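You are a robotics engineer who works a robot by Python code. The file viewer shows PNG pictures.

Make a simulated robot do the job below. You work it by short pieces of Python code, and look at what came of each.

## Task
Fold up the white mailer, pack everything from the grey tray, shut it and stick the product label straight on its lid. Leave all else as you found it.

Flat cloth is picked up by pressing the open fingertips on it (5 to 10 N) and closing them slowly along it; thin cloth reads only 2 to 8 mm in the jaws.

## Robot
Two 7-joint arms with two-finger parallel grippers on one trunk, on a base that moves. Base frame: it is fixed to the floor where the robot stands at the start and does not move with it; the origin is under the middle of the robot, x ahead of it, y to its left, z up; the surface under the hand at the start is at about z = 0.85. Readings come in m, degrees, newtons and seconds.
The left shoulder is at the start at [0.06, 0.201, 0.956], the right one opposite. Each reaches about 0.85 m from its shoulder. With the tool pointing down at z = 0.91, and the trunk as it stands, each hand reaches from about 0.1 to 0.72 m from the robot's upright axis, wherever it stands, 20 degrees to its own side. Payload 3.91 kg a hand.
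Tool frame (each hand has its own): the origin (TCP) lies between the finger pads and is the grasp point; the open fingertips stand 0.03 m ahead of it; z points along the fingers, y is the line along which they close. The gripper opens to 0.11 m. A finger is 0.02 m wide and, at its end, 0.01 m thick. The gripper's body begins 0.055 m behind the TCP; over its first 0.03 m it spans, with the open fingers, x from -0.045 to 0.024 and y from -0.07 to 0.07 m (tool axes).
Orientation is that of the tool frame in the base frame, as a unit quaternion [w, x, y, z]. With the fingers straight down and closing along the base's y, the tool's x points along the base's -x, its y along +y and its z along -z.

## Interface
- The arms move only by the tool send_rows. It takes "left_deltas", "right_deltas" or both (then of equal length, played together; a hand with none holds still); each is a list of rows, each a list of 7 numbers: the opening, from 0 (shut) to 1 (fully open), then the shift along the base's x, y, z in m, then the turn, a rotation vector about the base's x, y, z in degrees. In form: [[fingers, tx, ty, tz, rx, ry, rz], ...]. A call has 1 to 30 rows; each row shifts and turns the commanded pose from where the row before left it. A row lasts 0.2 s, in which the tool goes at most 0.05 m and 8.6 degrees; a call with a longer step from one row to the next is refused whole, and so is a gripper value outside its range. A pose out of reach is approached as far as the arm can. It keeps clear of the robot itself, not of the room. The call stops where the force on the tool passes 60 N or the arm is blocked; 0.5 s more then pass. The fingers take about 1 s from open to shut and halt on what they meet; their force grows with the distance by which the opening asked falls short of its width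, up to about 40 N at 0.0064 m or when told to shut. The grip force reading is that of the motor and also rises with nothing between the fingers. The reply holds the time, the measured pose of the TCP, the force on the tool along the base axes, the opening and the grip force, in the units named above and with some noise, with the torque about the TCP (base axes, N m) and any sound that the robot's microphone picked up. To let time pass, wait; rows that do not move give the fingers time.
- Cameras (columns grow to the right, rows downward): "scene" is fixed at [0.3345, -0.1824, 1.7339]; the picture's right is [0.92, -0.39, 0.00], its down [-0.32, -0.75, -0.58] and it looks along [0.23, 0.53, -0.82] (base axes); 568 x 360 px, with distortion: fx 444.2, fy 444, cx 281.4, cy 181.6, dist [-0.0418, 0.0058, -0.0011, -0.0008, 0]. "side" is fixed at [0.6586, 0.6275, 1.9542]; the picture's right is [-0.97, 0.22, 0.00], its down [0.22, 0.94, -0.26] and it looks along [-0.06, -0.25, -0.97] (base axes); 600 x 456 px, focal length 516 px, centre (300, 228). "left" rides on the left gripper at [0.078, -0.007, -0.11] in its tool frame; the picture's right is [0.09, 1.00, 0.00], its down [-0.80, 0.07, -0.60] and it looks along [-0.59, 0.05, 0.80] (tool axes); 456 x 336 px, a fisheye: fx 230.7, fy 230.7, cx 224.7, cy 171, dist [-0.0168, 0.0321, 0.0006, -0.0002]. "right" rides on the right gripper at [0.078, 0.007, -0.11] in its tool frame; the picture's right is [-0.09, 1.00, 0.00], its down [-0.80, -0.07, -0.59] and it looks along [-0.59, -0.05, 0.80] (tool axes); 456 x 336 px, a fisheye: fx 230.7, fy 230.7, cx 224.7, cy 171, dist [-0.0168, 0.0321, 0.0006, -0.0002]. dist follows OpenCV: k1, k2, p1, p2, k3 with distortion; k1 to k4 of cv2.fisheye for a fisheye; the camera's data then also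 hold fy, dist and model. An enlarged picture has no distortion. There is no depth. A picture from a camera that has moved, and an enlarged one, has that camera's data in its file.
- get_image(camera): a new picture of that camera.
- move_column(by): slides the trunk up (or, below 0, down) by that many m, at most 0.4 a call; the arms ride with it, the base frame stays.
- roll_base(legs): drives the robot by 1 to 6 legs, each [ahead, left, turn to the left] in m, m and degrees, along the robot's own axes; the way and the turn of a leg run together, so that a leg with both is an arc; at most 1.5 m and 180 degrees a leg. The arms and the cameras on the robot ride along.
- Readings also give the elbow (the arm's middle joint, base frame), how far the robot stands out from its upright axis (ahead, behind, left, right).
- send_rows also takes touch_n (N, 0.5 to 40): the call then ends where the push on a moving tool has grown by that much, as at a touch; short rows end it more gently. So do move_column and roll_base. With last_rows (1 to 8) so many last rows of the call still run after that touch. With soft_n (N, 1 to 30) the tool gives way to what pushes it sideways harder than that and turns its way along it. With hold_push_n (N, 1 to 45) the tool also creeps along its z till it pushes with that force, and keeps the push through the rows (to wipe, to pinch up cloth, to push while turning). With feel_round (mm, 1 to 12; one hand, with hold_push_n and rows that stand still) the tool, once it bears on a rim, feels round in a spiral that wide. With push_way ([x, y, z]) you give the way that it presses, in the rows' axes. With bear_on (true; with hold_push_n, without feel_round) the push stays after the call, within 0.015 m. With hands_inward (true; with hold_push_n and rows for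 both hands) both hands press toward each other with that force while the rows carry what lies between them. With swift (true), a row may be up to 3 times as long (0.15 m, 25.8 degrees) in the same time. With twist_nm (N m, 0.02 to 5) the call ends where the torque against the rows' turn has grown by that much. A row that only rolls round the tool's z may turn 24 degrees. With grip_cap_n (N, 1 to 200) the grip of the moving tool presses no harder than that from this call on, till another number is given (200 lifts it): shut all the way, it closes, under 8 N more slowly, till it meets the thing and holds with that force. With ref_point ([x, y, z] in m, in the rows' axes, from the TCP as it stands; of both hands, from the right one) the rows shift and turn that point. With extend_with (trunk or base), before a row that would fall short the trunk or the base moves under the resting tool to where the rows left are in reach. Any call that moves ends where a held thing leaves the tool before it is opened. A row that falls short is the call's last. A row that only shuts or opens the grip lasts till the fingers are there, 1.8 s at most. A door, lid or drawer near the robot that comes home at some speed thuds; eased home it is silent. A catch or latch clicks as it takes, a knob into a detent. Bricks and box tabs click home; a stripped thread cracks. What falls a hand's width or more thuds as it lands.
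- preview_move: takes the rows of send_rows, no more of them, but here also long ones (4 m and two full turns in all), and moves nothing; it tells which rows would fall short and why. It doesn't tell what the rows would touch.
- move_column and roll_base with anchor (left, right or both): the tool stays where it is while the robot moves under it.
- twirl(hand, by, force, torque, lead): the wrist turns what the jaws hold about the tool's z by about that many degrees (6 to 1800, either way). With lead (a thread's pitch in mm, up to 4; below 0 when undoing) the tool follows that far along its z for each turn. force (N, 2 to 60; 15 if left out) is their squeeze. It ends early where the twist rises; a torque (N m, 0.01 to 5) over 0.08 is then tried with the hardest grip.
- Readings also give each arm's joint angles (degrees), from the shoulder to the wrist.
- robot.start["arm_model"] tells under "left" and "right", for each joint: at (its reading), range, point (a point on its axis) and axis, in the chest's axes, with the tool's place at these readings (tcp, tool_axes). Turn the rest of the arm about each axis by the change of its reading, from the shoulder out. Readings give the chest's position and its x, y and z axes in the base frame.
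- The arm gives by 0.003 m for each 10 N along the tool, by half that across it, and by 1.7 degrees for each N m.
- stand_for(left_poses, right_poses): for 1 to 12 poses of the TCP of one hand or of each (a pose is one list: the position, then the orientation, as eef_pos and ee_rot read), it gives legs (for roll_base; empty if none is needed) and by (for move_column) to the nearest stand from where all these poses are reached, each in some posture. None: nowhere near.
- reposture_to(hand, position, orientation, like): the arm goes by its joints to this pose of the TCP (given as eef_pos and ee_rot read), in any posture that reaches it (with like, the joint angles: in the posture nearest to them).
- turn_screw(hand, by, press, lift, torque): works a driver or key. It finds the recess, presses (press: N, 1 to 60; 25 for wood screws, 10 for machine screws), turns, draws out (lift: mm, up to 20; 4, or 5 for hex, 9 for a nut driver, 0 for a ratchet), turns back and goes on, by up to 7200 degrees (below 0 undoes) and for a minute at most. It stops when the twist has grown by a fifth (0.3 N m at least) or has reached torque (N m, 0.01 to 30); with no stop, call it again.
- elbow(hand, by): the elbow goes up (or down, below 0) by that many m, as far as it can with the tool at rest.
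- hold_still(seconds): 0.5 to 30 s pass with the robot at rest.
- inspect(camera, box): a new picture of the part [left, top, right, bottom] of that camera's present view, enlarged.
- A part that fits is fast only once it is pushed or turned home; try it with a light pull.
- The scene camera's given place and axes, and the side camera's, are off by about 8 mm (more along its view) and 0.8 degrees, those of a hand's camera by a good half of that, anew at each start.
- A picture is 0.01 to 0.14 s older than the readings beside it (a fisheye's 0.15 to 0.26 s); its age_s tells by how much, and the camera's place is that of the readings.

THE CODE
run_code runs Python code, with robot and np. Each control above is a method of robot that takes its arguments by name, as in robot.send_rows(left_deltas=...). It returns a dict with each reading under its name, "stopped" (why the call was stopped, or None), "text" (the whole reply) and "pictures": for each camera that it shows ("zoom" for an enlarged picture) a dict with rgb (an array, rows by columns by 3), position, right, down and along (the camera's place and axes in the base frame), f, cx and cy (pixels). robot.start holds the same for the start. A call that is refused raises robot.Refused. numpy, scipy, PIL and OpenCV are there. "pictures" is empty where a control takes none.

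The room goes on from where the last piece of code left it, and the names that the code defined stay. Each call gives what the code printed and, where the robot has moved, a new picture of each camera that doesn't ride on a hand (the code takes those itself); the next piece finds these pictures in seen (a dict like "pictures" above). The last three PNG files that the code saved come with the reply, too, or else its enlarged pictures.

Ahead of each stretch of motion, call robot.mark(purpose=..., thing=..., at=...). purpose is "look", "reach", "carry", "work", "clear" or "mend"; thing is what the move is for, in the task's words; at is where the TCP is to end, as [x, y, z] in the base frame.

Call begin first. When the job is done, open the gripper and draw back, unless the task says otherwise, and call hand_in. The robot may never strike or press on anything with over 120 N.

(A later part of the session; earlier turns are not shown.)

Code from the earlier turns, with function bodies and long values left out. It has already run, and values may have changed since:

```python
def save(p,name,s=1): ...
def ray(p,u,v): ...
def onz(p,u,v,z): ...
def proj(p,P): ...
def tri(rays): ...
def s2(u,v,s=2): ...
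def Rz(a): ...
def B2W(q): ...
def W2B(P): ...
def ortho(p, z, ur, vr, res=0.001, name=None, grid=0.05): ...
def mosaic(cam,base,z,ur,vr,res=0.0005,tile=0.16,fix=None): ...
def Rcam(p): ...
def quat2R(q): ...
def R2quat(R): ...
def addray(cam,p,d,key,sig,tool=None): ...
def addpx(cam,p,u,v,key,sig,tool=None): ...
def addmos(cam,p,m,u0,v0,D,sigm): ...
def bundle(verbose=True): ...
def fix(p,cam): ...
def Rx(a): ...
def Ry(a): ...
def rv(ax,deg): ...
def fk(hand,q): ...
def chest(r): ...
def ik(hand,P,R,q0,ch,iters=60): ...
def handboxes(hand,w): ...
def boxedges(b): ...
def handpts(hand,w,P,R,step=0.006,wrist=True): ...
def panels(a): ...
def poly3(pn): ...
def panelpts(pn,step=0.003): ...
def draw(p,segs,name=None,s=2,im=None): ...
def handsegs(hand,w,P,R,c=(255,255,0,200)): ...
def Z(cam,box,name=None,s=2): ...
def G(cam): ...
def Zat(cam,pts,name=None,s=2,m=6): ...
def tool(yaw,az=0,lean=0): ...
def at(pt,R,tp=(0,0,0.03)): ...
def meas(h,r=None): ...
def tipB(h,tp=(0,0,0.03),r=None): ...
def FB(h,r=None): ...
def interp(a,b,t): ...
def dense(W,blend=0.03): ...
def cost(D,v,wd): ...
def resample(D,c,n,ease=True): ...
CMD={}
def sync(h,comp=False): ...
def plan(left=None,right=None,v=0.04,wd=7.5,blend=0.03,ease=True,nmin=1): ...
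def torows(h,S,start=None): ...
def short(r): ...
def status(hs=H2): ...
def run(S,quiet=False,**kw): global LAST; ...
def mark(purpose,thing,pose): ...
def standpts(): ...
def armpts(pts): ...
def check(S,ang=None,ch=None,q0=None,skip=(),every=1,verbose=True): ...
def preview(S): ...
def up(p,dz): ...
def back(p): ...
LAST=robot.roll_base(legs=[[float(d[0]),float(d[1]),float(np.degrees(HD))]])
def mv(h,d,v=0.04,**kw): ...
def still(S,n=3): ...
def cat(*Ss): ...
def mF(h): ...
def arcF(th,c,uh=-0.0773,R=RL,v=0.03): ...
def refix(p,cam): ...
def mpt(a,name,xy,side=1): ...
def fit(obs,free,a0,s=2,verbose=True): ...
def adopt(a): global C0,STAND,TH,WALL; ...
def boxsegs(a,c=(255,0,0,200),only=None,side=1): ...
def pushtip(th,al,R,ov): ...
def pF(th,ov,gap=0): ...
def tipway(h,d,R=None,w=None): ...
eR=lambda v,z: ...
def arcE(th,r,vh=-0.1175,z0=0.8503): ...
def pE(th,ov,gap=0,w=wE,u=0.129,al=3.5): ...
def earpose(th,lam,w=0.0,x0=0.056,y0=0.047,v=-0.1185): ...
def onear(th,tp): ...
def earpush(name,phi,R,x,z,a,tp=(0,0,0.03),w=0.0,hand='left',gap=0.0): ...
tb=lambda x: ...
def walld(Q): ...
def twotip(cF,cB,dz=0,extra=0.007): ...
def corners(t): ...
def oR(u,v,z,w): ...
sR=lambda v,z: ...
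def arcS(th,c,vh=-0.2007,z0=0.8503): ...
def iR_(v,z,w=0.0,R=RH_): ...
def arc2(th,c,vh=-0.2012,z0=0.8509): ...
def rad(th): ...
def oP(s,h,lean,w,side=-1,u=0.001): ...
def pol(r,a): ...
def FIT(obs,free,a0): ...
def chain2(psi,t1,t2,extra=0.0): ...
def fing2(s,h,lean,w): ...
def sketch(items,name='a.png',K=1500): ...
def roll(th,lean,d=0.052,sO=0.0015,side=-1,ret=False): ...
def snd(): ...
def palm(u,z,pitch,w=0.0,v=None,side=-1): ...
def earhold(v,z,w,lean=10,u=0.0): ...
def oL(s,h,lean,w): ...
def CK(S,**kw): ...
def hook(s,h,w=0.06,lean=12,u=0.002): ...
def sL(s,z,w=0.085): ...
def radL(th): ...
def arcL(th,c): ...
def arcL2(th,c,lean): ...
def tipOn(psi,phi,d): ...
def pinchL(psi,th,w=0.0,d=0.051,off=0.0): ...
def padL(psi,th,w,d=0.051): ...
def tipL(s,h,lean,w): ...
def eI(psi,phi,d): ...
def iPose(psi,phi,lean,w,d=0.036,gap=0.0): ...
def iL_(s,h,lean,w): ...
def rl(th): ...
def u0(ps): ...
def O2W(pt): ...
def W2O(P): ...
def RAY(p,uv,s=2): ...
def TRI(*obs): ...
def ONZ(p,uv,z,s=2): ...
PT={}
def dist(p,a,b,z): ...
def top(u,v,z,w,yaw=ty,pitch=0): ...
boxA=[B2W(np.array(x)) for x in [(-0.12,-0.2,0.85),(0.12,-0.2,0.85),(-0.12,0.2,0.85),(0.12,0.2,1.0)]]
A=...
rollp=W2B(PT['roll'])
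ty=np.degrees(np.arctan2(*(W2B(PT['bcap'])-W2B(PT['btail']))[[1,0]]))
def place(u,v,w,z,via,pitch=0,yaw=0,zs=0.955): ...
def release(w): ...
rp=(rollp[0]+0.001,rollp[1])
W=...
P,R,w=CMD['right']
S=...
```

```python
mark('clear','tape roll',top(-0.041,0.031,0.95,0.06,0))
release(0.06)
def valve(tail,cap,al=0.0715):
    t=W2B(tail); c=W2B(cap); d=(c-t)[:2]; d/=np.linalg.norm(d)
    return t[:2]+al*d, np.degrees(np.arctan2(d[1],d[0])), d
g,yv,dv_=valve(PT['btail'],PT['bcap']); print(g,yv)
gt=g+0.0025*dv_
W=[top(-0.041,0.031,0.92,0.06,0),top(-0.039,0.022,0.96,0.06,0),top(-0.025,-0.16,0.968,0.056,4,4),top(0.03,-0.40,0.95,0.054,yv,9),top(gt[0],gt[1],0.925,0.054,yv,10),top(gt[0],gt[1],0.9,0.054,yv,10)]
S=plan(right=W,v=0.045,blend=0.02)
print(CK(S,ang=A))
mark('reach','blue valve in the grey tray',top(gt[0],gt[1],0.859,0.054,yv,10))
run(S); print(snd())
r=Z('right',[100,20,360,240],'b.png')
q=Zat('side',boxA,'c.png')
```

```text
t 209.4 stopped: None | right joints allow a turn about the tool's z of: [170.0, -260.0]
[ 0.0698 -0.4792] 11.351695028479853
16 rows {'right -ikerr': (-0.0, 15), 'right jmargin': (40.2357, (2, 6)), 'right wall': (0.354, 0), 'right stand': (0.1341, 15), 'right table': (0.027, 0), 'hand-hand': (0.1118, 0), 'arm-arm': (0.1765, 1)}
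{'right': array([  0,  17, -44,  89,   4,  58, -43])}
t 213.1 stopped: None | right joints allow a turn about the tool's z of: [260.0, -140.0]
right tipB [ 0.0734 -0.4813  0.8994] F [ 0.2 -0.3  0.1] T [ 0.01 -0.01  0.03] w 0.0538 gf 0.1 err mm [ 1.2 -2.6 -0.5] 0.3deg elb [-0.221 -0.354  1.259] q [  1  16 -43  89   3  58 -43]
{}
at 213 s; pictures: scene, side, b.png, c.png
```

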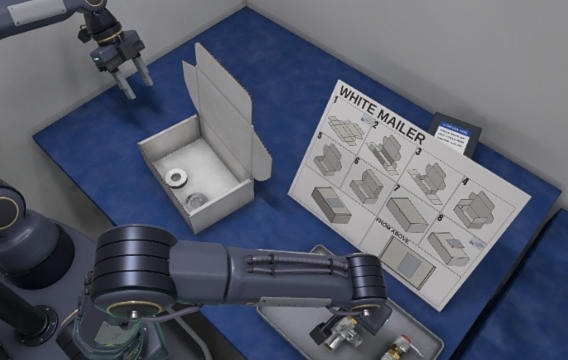

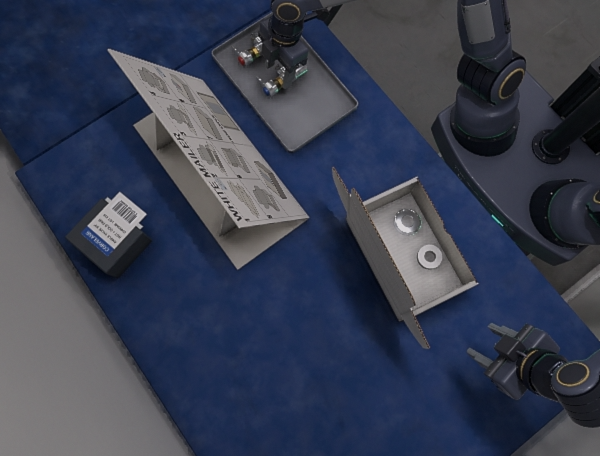

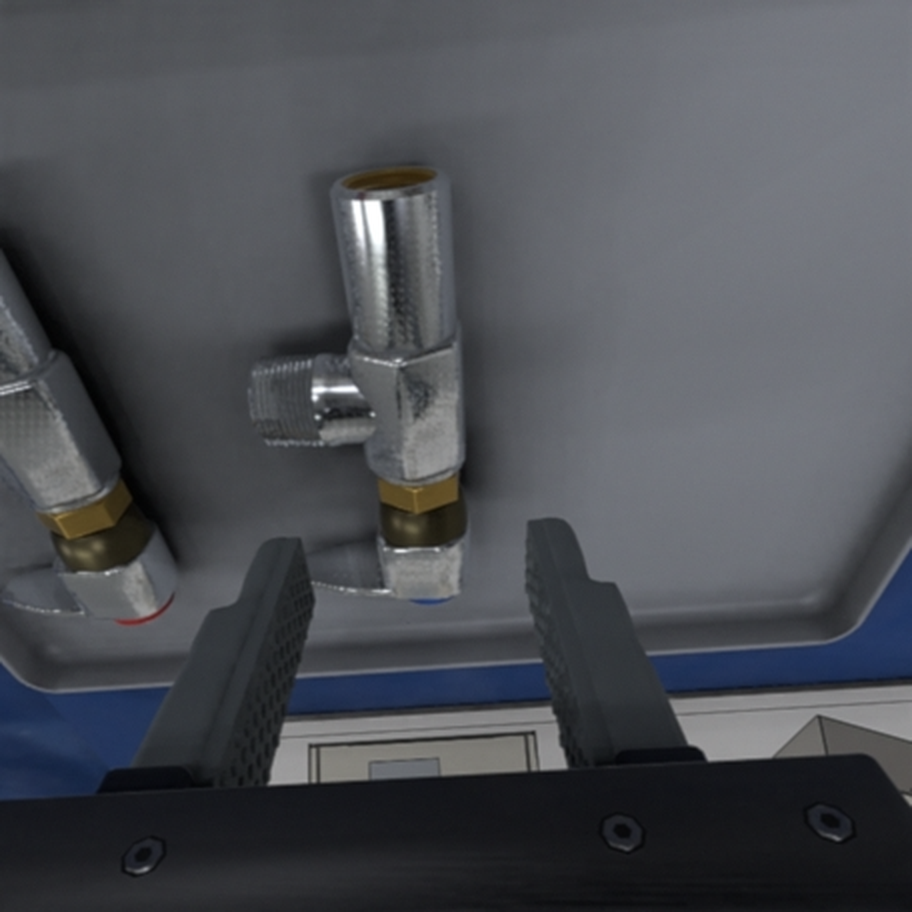

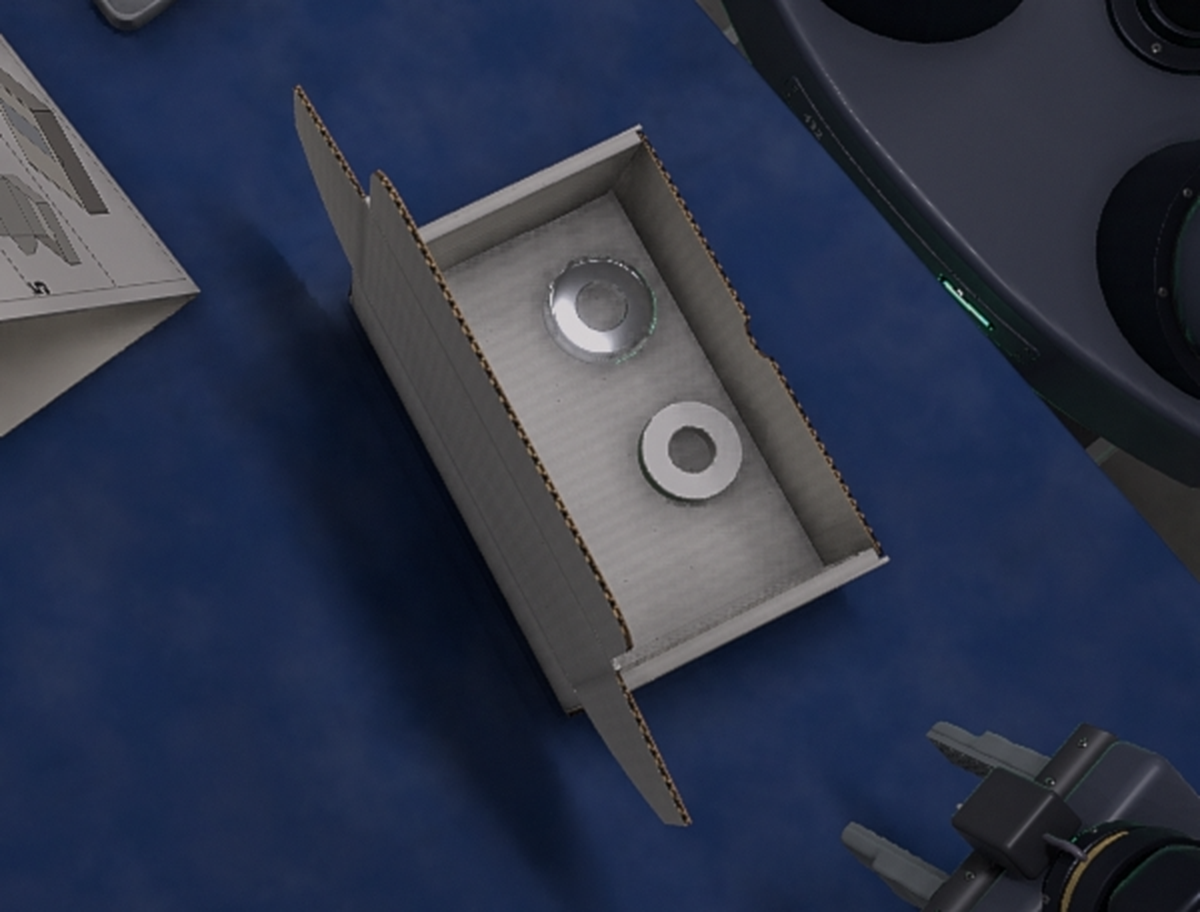

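```python
for nm,uv,z in [('tail',(392,180),0.869),('hex top',(419,497),0.882),('outlet back edge',(300,446),0.876),('outlet front',(300,356),0.867),('head front top',(420,548),0.885),('body end top',(416,480),0.885),('red hex',(88,517),0.882),('red head',(110,572),0.885)]:
    X=W2B(ONZ(r,uv,z)); rel=X[:2]-W2B(PT['btail'])[:2]; print(nm,X.round(4),'along',round(rel@dv_,4),'across',round(rel@np.array([-dv_[1],dv_[0]]),4))
print('ring in box',W2B(ONZ(q,(602,306),0.863)),'roll',W2B(ONZ(q,(691,450),0.866)))
```

```text
tail [ 0.0013 -0.4923  0.869 ] along 0.0017 across 0.0007
hex top [ 0.0672 -0.4801  0.882 ] along 0.0687 across -0.0004
outlet back edge [ 0.0589 -0.5118  0.876 ] along 0.0544 across -0.0298
outlet front [ 0.0396 -0.5122  0.867 ] along 0.0354 across -0.0264
head front top [ 0.0821 -0.4783  0.885 ] along 0.0837 across -0.0015
body end top [ 0.0601 -0.4817  0.885 ] along 0.0614 across -0.0005
red hex [ 0.0829 -0.5683  0.882 ] along 0.0668 across -0.0899
red head [ 0.1    -0.5659  0.885 ] along 0.084 across -0.091
ring in box [-0.039  -0.0585  0.863 ] roll [-0.042   0.0306  0.866 ]
at 213 s; pictures: none, as the robot has not moved
```

```python
sync('right')
g,yv,dv_=valve(PT['btail'],PT['bcap'],0.069); gt=g+0.0025*dv_
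S=plan(right=[top(gt[0],gt[1],0.885,0.054,yv,10),top(gt[0],gt[1],0.8595,0.052,yv,10)],v=0.018)
run(S)
P,R,w=CMD['right']; run({'right':[(P,R,0.0)]})
r=Z('right',[100,20,360,240],'b.png')
```

```text
t 215.2 stopped: None | right joints allow a turn about the tool's z of: [260.0, -140.0]
right tipB [ 0.0693 -0.4778  0.8607] F [-0.   0.8  0.6] T [ 0.    0.01 -0.04] w 0.0519 gf 0.1 err mm [-0.6  1.5  1.2] 0.3deg elb [-0.206 -0.353  1.255] q [  3  19 -42  94   5  51 -46]
t 216.4 stopped: None | right joints allow a turn about the tool's z of: [260.0, -140.0]
right tipB [ 0.0691 -0.4773  0.8611] F [ 1.1 -0.5  2.7] T [-0.   -0.06  0.04] w 0.029 gf 39.9 err mm [-0.8  2.   1.6] 0.2deg elb [-0.206 -0.353  1.255] q [  3  19 -42  94   5  51 -46]
at 216 s; pictures: scene, side, b.png
```

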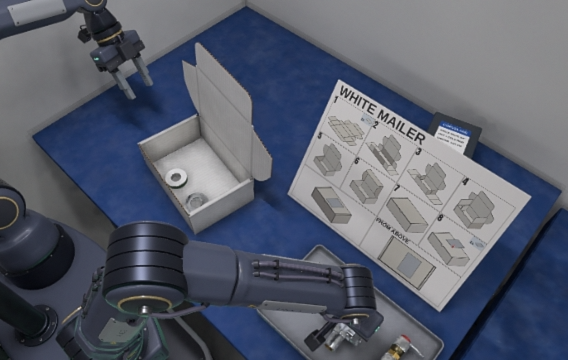

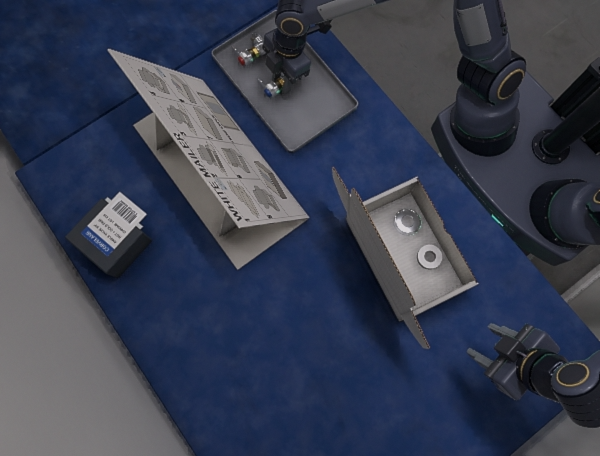

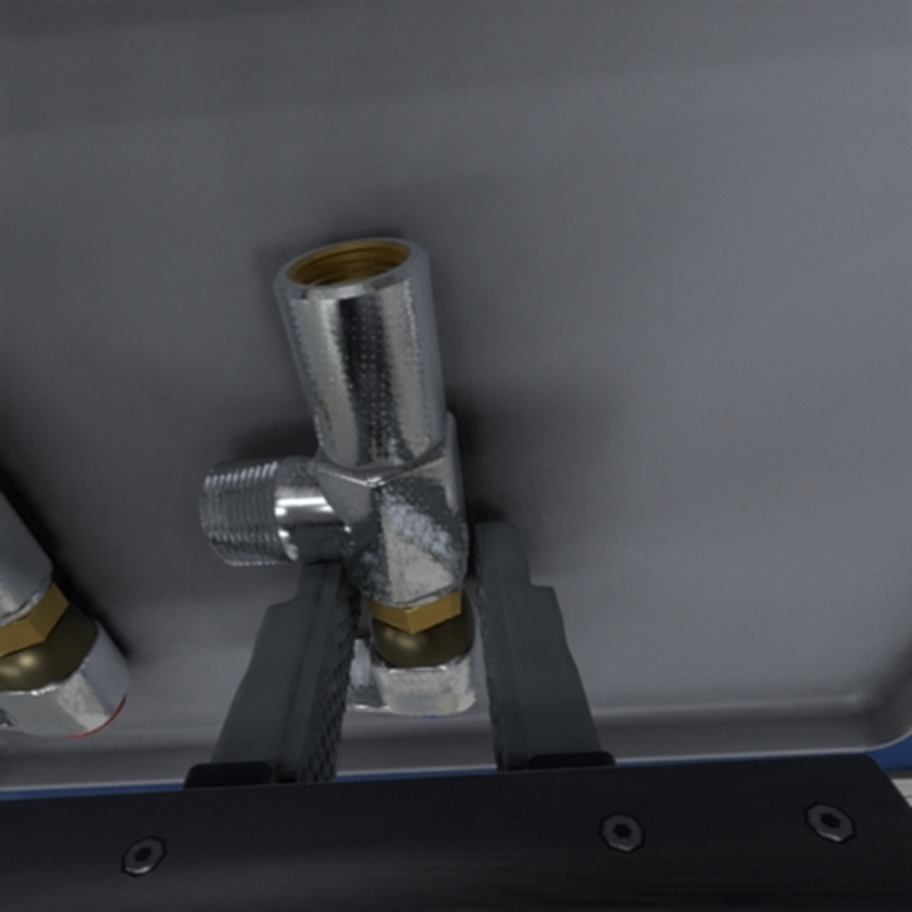

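```python
import inspect as _i
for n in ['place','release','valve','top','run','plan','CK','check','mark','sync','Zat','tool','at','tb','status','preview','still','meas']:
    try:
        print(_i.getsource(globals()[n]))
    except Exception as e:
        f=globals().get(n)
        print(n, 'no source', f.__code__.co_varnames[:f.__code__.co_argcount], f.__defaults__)
print(PT.keys())
print(status())
```

```text
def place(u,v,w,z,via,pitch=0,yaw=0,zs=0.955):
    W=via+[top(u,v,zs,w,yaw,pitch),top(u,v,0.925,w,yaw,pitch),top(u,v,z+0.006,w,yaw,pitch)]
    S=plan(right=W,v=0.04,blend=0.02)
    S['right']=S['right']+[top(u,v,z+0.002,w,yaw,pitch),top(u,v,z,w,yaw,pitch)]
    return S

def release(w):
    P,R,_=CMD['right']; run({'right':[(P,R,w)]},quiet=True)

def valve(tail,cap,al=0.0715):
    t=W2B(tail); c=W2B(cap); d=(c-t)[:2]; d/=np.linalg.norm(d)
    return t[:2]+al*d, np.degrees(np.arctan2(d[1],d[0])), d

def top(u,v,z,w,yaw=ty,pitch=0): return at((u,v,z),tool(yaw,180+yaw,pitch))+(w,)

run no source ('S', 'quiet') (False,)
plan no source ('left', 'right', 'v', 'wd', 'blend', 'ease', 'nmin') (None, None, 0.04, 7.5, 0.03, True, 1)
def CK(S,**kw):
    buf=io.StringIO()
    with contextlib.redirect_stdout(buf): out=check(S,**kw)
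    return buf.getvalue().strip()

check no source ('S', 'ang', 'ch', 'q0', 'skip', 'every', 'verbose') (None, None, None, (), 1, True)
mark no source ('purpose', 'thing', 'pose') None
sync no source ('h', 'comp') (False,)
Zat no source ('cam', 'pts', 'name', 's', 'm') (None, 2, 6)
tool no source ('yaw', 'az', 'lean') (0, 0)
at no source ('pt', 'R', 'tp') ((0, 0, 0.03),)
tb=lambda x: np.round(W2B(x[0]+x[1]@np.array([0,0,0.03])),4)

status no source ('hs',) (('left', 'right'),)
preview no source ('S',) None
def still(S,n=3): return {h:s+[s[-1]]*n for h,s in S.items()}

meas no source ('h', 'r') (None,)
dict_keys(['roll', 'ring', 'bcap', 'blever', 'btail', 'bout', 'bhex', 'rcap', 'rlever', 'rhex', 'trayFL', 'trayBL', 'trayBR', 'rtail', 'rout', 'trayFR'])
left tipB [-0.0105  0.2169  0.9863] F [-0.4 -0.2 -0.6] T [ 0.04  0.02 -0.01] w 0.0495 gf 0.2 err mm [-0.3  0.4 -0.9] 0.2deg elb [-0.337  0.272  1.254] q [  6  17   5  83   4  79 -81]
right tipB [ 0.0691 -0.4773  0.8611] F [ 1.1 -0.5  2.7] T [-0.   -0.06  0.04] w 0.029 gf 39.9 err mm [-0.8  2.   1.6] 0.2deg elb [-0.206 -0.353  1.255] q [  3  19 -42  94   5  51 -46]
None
at 216 s; pictures: none, as the robot has not moved
```

```python
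pr=G('right'); save(pr['rgb'],'r0.png') if False else None
import PIL.Image as I
I.fromarray(pr['rgb']).resize((912,672),I.LANCZOS).save('r0.png')
ps=G('side'); I.fromarray(ps['rgb']).resize((1200,912),I.LANCZOS).save('s0.png')
pc=G('scene'); I.fromarray(pc['rgb']).resize((1136,720),I.LANCZOS).save('c0.png')
for k in PT: print(k, np.round(W2B(PT[k]),4))
```

```text
roll [-0.0272 -0.4034  0.8674]
ring [ 0.0605 -0.4077  0.8641]
bcap [ 0.1084 -0.4715  0.8728]
blever [ 0.1109 -0.5171  0.869 ]
btail [-0.0003 -0.4933  0.8679]
bout [ 0.0514 -0.5237  0.8699]
bhex [ 0.0695 -0.4787  0.8716]
rcap [ 0.1264 -0.5691  0.8738]
rlever [ 0.1293 -0.6154  0.8695]
rhex [ 0.0879 -0.577   0.8718]
trayFL [-0.0683 -0.3519  0.8682]
trayBL [ 0.1203 -0.3143  0.8677]
trayBR [ 0.1792 -0.6211  0.8679]
rtail [ 0.0171 -0.5914  0.868 ]
rout [ 0.0679 -0.6244  0.866 ]
trayFR [-0.0075 -0.654   0.875 ]
at 216 s; pictures: r0.png, s0.png, c0.png
```

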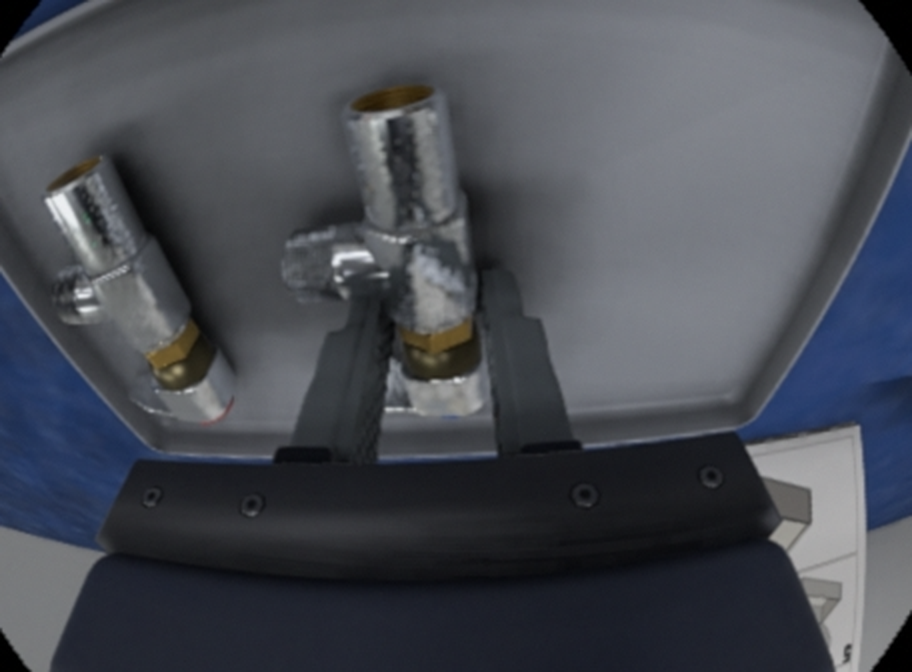

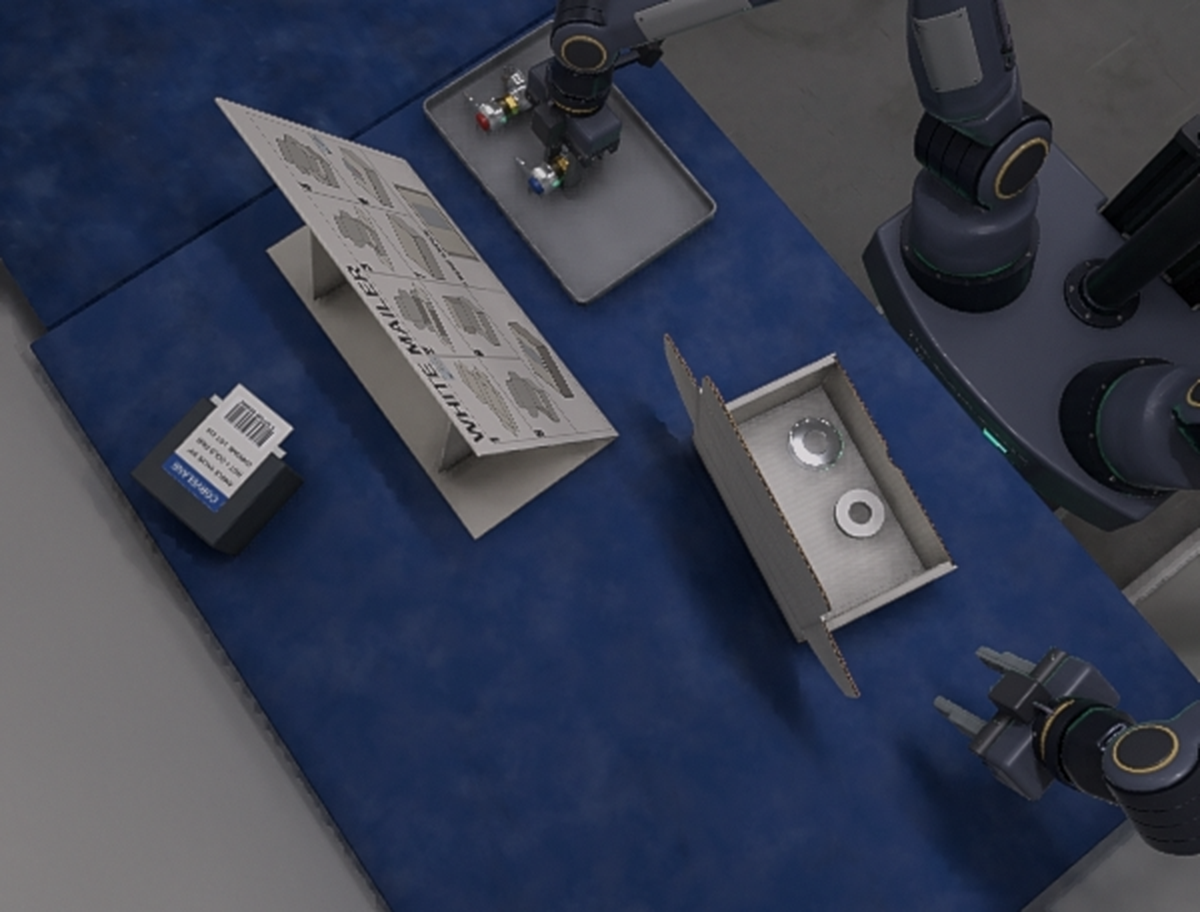

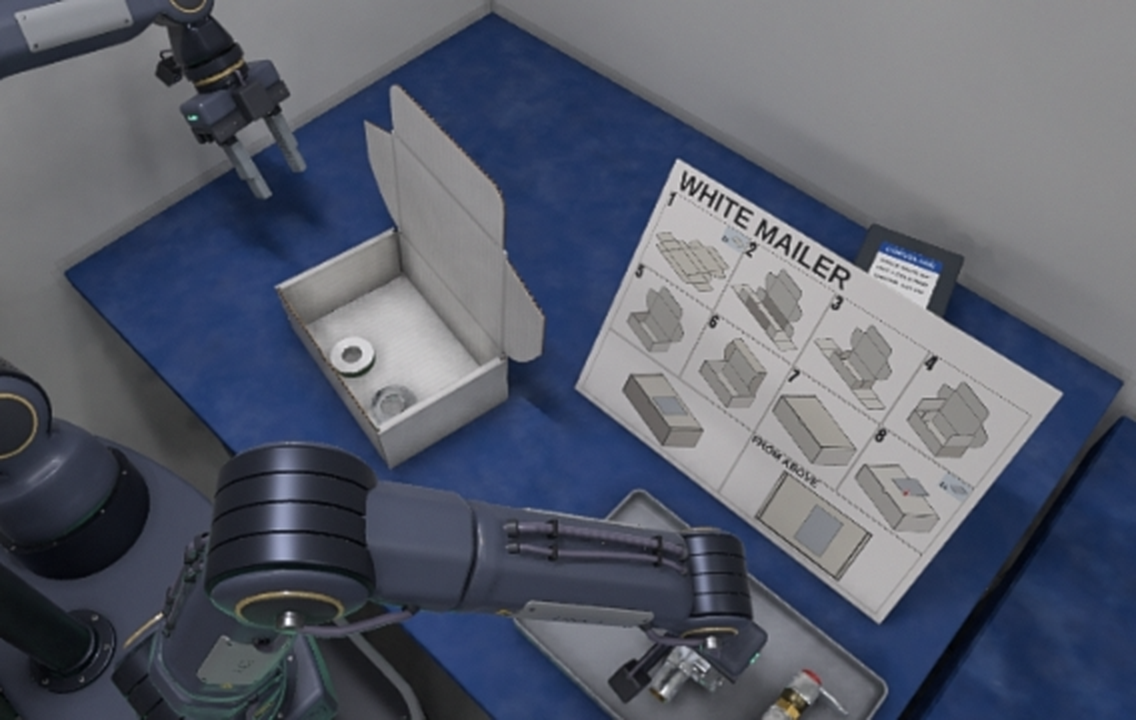

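```python
t=W2B(ONZ(pr,(393,100),0.868)); h=W2B(ONZ(pr,(437,340),0.878)); print('tail',t,'hex',h)
hb=np.array([0.0691,-0.4773]); d=hb-t[:2]; print(np.degrees(np.arctan2(d[1],d[0])), np.linalg.norm(d))
print(Zat('side',[PT['bcap'],PT['btail'],PT['blever'],PT['bout']],'z1.png'))
P,R,w=CMD['right']
```

```text
tail [ 0.0033 -0.4958  0.868 ] hex [ 0.0728 -0.4782  0.878 ]
15.695508128685816 0.06830021849717145
{'position': array([0.6609, 0.6243, 1.9434]), 'right': array([-0.9735,  0.2286,  0.0002]), 'down': array([ 0.2213,  0.9425, -0.2504]), 'along': array([-0.0574, -0.2437, -0.9681]), 'f': 5242.4, 'cx': 508.5, 'cy': 1758.5, 'age_s': 0.078, 'rgb': array([[[210, 208, 212],
        [207, 206, 211],
        [199, 199, 207],
        ...,
        [ 55,  54,  57],
        [ 57,  56,  59],
        [ 56,  57,  59]],

       [[212, 209, 212],
        [209, 207, 212],
        [200, 199, 207],
        ...,
        [ 56,  55,  58],
        [ 56,  56,  59],
        [ 56,  56,  60]],

       [[213, 209, 212],
        [209, 206, 211],
        [201, 199, 207],
        ...,
        [ 53,  53,  56],
        [ 55,  54,  57],
        [ 56,  56,  59]],

       ...,

       [[ 77,  77,  83],
        [ 78,  78,  83],
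        [ 77,  76,  81],
        ...,
        [ 87,  86,  92],
        [ 86,  85,  91],
        [ 87,  86,  91]],

       [[ 77,  77,  83],
        [ 76,  76,  82],
        [ 78,  77,  83],
        ...,
        [ 86,  85,  91],
        [ 86,  86,  91],
        [ 87,  86,  90]],

       [[ 77,  77,  84],
        [ 77,  77,  84],
        [ 77,  78,  84],
        ...,
        [ 86,  86,  91],
        [ 87,  87,  92],
        [ 86,  85,  90]]], shape=(456, 600, 3), dtype=uint8), 'fixed': True, 'raw': {'position': array([0.6586, 0.6275, 1.9542]), 'right': array([-0.9747,  0.2235,  0.    ]), 'down': array([ 0.2159,  0.9419, -0.2573]), 'along': array([-0.0575, -0.2508, -0.9663]), 'f': 5242.4, 'cx': 508.5, 'cy': 1758.5, 'age_s': 0.078, 'rgb': array([[[210, 208, 212],
        [207, 206, 211],
        [199, 199, 207],
        ...,
        [ 55,  54,  57],
        [ 57,  56,  59],
        [ 56,  57,  59]],

       [[212, 209, 212],
        [209, 207, 212],
        [200, 199, 207],
        ...,
        [ 56,  55,  58],
        [ 56,  56,  59],
        [ 56,  56,  60]],

       [[213, 209, 212],
        [209, 206, 211],
        [201, 199, 207],
        ...,
        [ 53,  53,  56],
        [ 55,  54,  57],
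        [ 56,  56,  59]],

       ...,

       [[ 77,  77,  83],
        [ 78,  78,  83],
        [ 77,  76,  81],
        ...,
        [ 87,  86,  92],
        [ 86,  85,  91],
        [ 87,  86,  91]],

       [[ 77,  77,  83],
        [ 76,  76,  82],
        [ 78,  77,  83],
        ...,
        [ 86,  85,  91],
        [ 86,  86,  91],
        [ 87,  86,  90]],

       [[ 77,  77,  84],
        [ 77,  77,  84],
        [ 77,  78,  84],
        ...,
        [ 86,  86,  91],
        [ 87,  87,  92],
        [ 86,  85,  90]]], shape=(456, 600, 3), dtype=uint8)}}
at 216 s; pictures: z1.png
```

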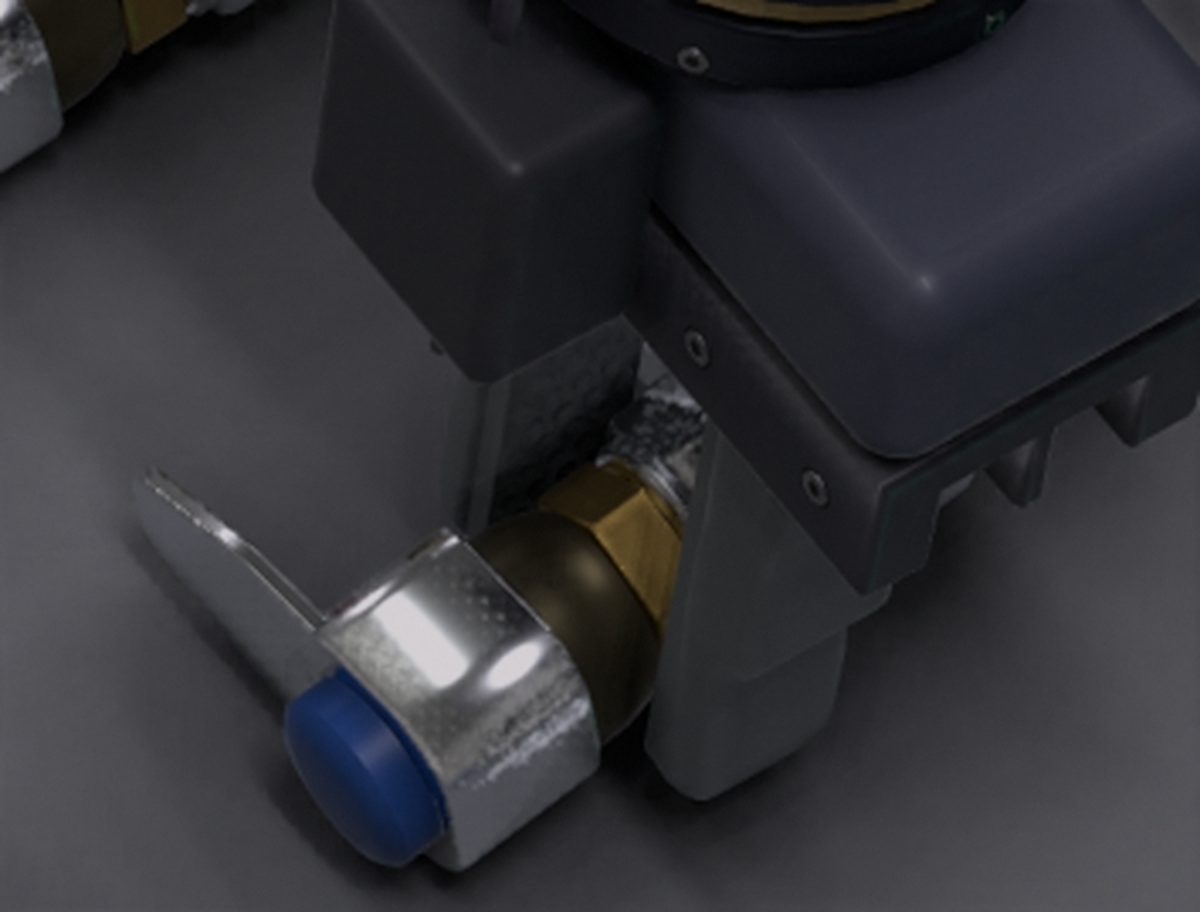

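```python
via=[top(0.068,-0.4773,0.89,0,11.35,10),top(0.05,-0.44,0.955,0,10,10),top(0.012,-0.25,0.975,0,3,10),top(0.012,-0.06,0.975,0,-2.5,10)]
S=place(0.0265,-0.0105,0,0.8600,via,pitch=10,yaw=-2.5)
print(len(S['right'])); print(CK(S,ang=A)); print(preview(S))
print(CMD['right'][2])
```

```text
19
19 rows {'right -ikerr': (-0.0, 18), 'right jmargin': (46.2739, (12, 6)), 'right wall': (0.3977, 14), 'right stand': (0.1318, 0), 'right table': (0.0083, 18), 'hand-hand': (0.1521, 18), 'arm-arm': (0.2168, 14), 'right base': (0.0069, 18)}
{'right': array([-44,  37, -17,  97, -18,  51,  54])}
preview: every row is in reach
None
0.0
at 216 s; pictures: scene, side
```

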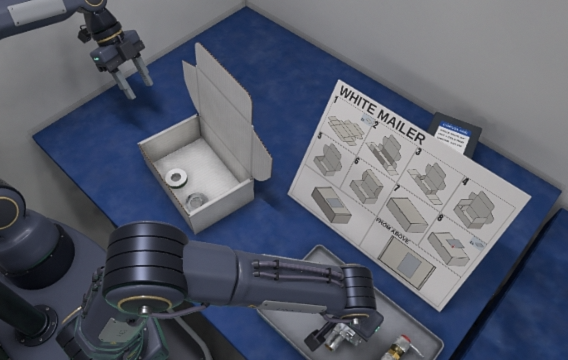

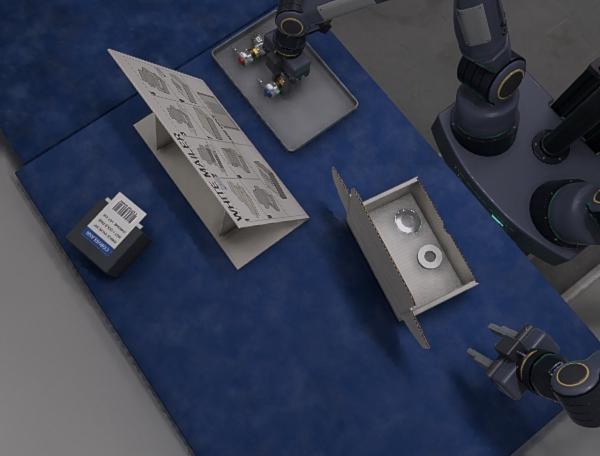

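```python
W=via+[top(0.024,-0.0105,0.955,0,-2.5,10)]
S=plan(right=W,v=0.04,blend=0.02)
mark('carry','blue valve',top(0.0265,-0.0105,0.86,0,-2.5,10))
r=run(S)
pr=G('right'); I.fromarray(pr['rgb']).resize((912,672),I.LANCZOS).save('r0.png')
_=Zat('side',[B2W((u,v,z)) for u in(-.08,.08) for v in (-.12,.12) for z in (.85,.95)],'z1.png')
_=Zat('scene',[B2W((u,v,z)) for u in(-.08,.08) for v in (-.12,.12) for z in (.85,1.0)],'z2.png')
```

```text
t 220.4 stopped: None | right joints allow a turn about the tool's z of: [180.0, -240.0]
right tipB [ 0.0222 -0.0071  0.9575] F [-0.1  0.7 -2.5] T [-0.   -0.02  0.  ] w 0.029 gf 40.2 err mm [-1.8  3.5  2.5] 0.2deg elb [-0.223 -0.229  1.272] q [-46  29 -15  88 -18  68  53]
at 220 s; pictures: scene, side, r0.png, z1.png, z2.png
```

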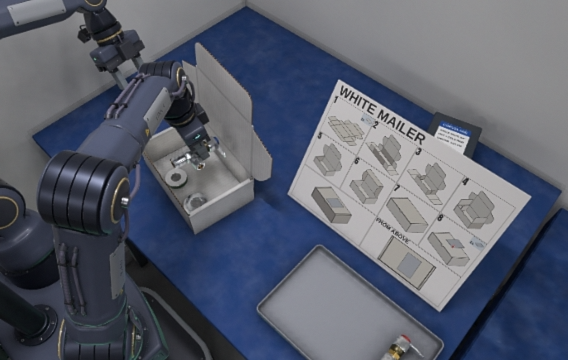

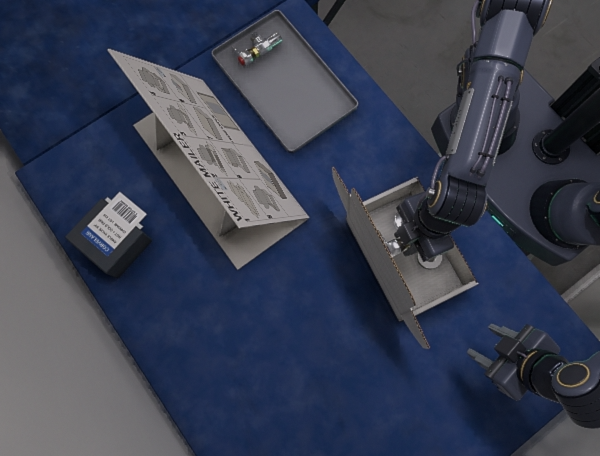

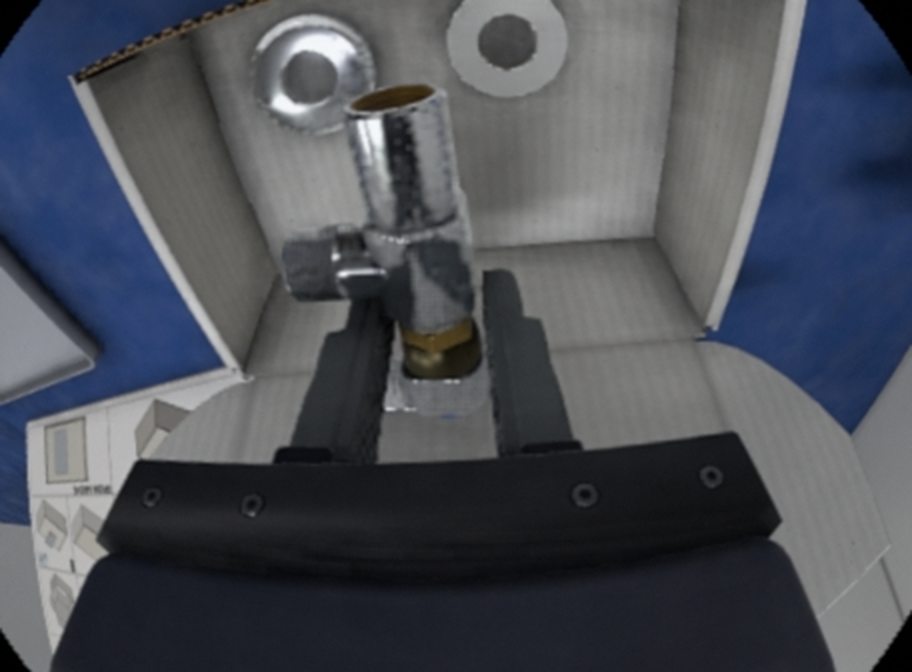

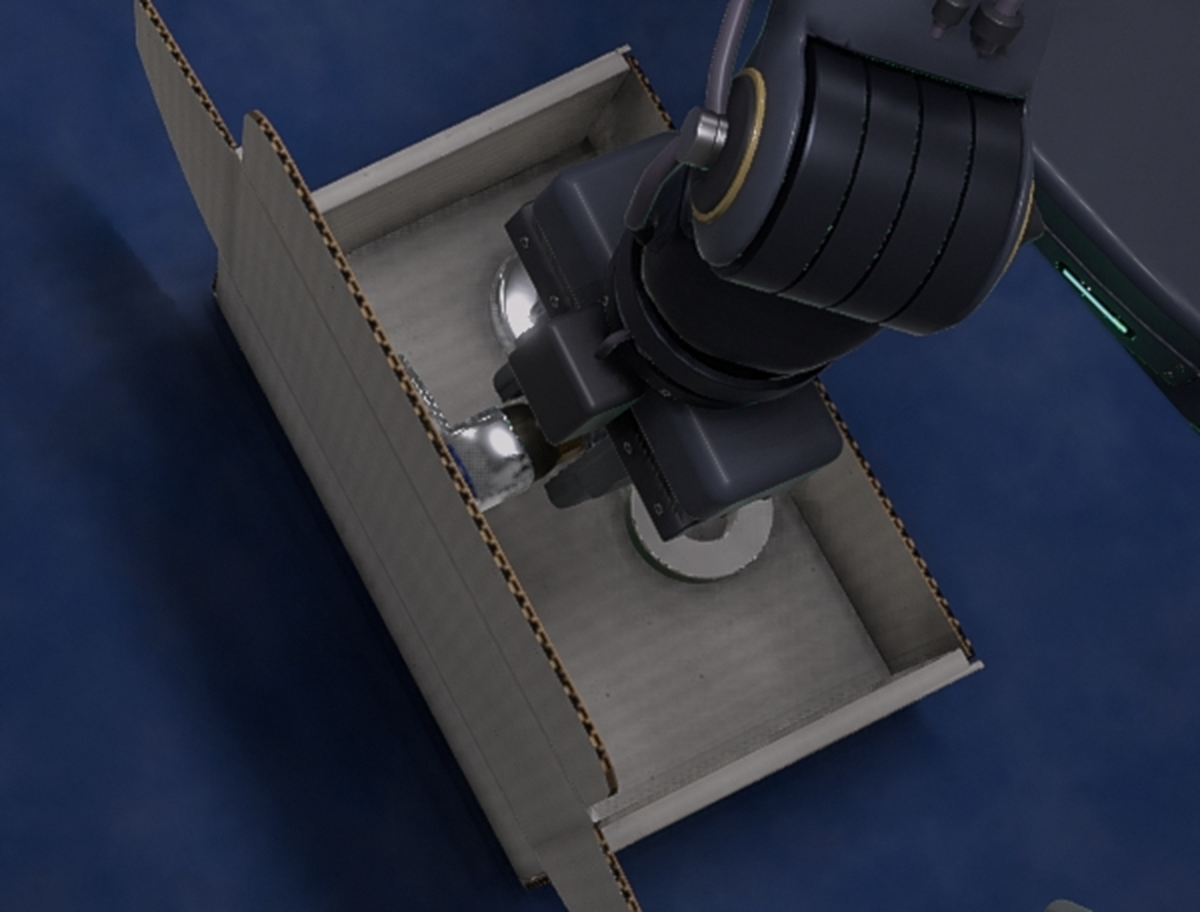

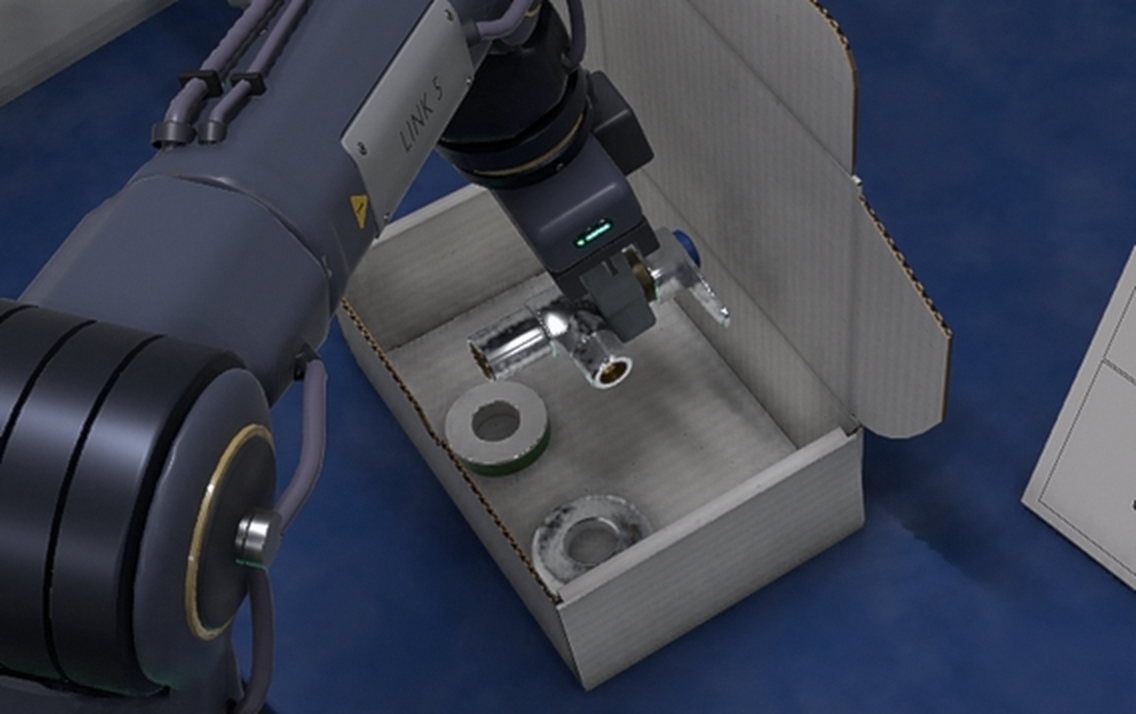

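```python
W=[top(0.029,-0.0140,0.925,0,-2.5,10),top(0.0305,-0.0145,0.866,0,-2.5,10)]
S=plan(right=W,v=0.03,blend=0.02)
S['right']+= [top(0.0305,-0.0145,0.861,0,-2.5,10),top(0.0305,-0.0145,0.8582,0,-2.5,10)]
r=run(S)
pr=G('right'); I.fromarray(pr['rgb']).resize((912,672),I.LANCZOS).save('r0.png')
```

```text
t 221.8 stopped: None | right joints allow a turn about the tool's z of: [180.0, -250.0]
right tipB [ 0.0292 -0.0129  0.86  ] F [ 0.  -1.7 -0.8] T [-0.01 -0.03  0.  ] w 0.029 gf 40.4 err mm [-1.3  1.7  1.8] 0.2deg elb [-0.197 -0.199  1.259] q [-43  36 -16  98 -20  51  54]
at 222 s; pictures: scene, side, r0.png
```

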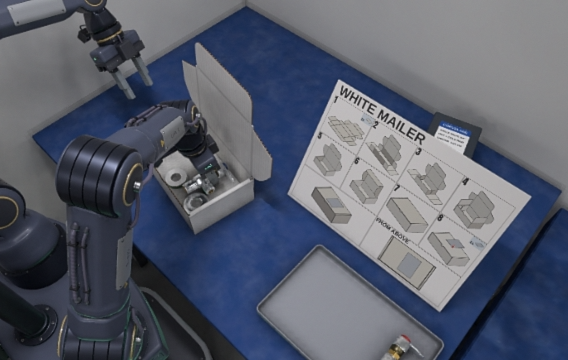

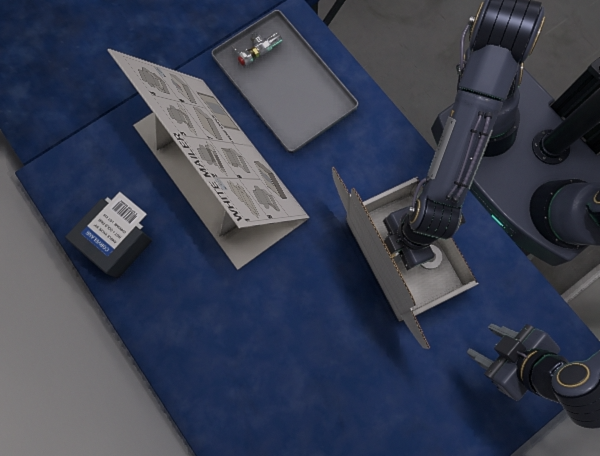

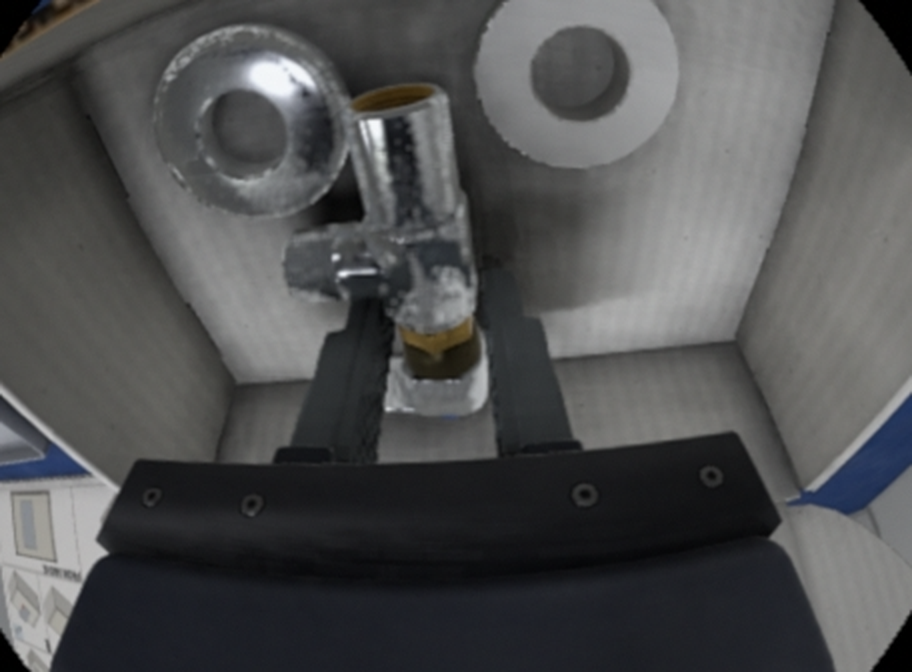

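```python
g,ya,d=valve(PT['rtail'],PT['rcap'],0.069); print(g,ya)
g=g+0.0025*d
mark('clear','blue valve',top(0.02,-0.0145,0.96,0.044,-2.5,10))
release(0.044)
W=[top(0.029,-0.0145,0.90,0.044,-2.5,10),top(0.022,-0.03,0.962,0.05,-2.5,10),top(0.012,-0.22,0.968,0.054,3,10),top(g[0]-0.008,g[1]+0.03,0.95,0.054,ya,10),top(g[0]-0.003,g[1],0.905,0.054,ya,10)]
S=plan(right=W,v=0.045,blend=0.025)
print(CK(S,ang=A))
```

```text
[ 0.0847 -0.5776] 11.530905966243305
t 222.6 stopped: None | right joints allow a turn about the tool's z of: [180.0, -250.0]
17 rows {'right -ikerr': (-0.0, 16), 'right jmargin': (44.9686, (14, 6)), 'right wall': (0.4022, 0), 'right stand': (0.1421, 16), 'right table': (0.0276, 0), 'hand-hand': (0.1571, 0), 'arm-arm': (0.2267, 1)}
{'right': array([ 18,  25, -42,  71,  14,  68, -59])}
at 223 s; pictures: scene, side
```

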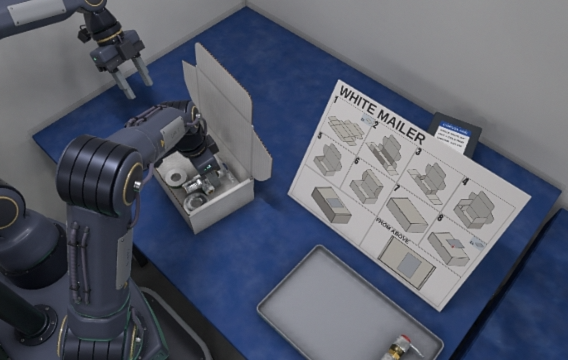

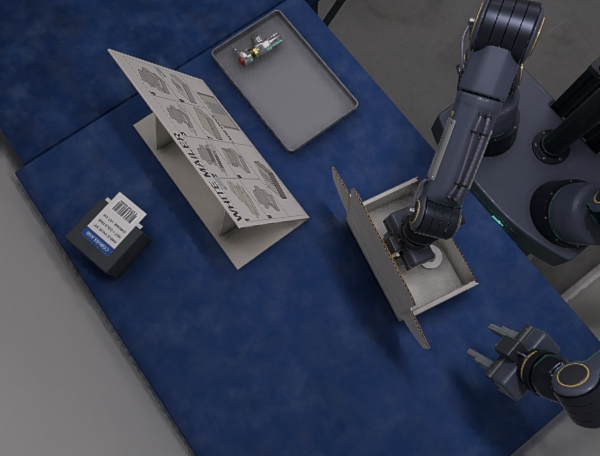

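```python
mark('reach','red valve',top(g[0],g[1],0.86,0.054,ya,10))
r=run(S)
pr=G('right'); I.fromarray(pr['rgb']).resize((912,672),I.LANCZOS).save('r0.png')
pb=Zat('side',[B2W((u,v,z)) for u in(-.08,.08) for v in (-.12,.12) for z in (.85,.93)],'z1.png')
pc=Zat('scene',[B2W((u,v,z)) for u in(-.08,.08) for v in (-.12,.12) for z in (.85,.95)],'z2.png')
for k in ['rtail','rcap','rhex','rout']: print(k, np.round(2*np.array(proj(pr,PT[k])),0))
```

```text
t 227.1 stopped: None | right joints allow a turn about the tool's z of: [250.0, -120.0]
right tipB [ 0.0815 -0.5752  0.907 ] F [ 0.7 -0.6  0.3] T [0.02 0.03 0.01] w 0.054 gf 0.1 err mm [-2.9  2.   2. ] 0.5deg elb [-0.173 -0.378  1.232] q [ 17  24 -42  72  14  67 -59]
rtail [[410.  65.]]
rcap [[440. 323.]]
rhex [[432. 248.]]
rout [[314. 189.]]
at 227 s; pictures: scene, side, r0.png, z1.png, z2.png
```

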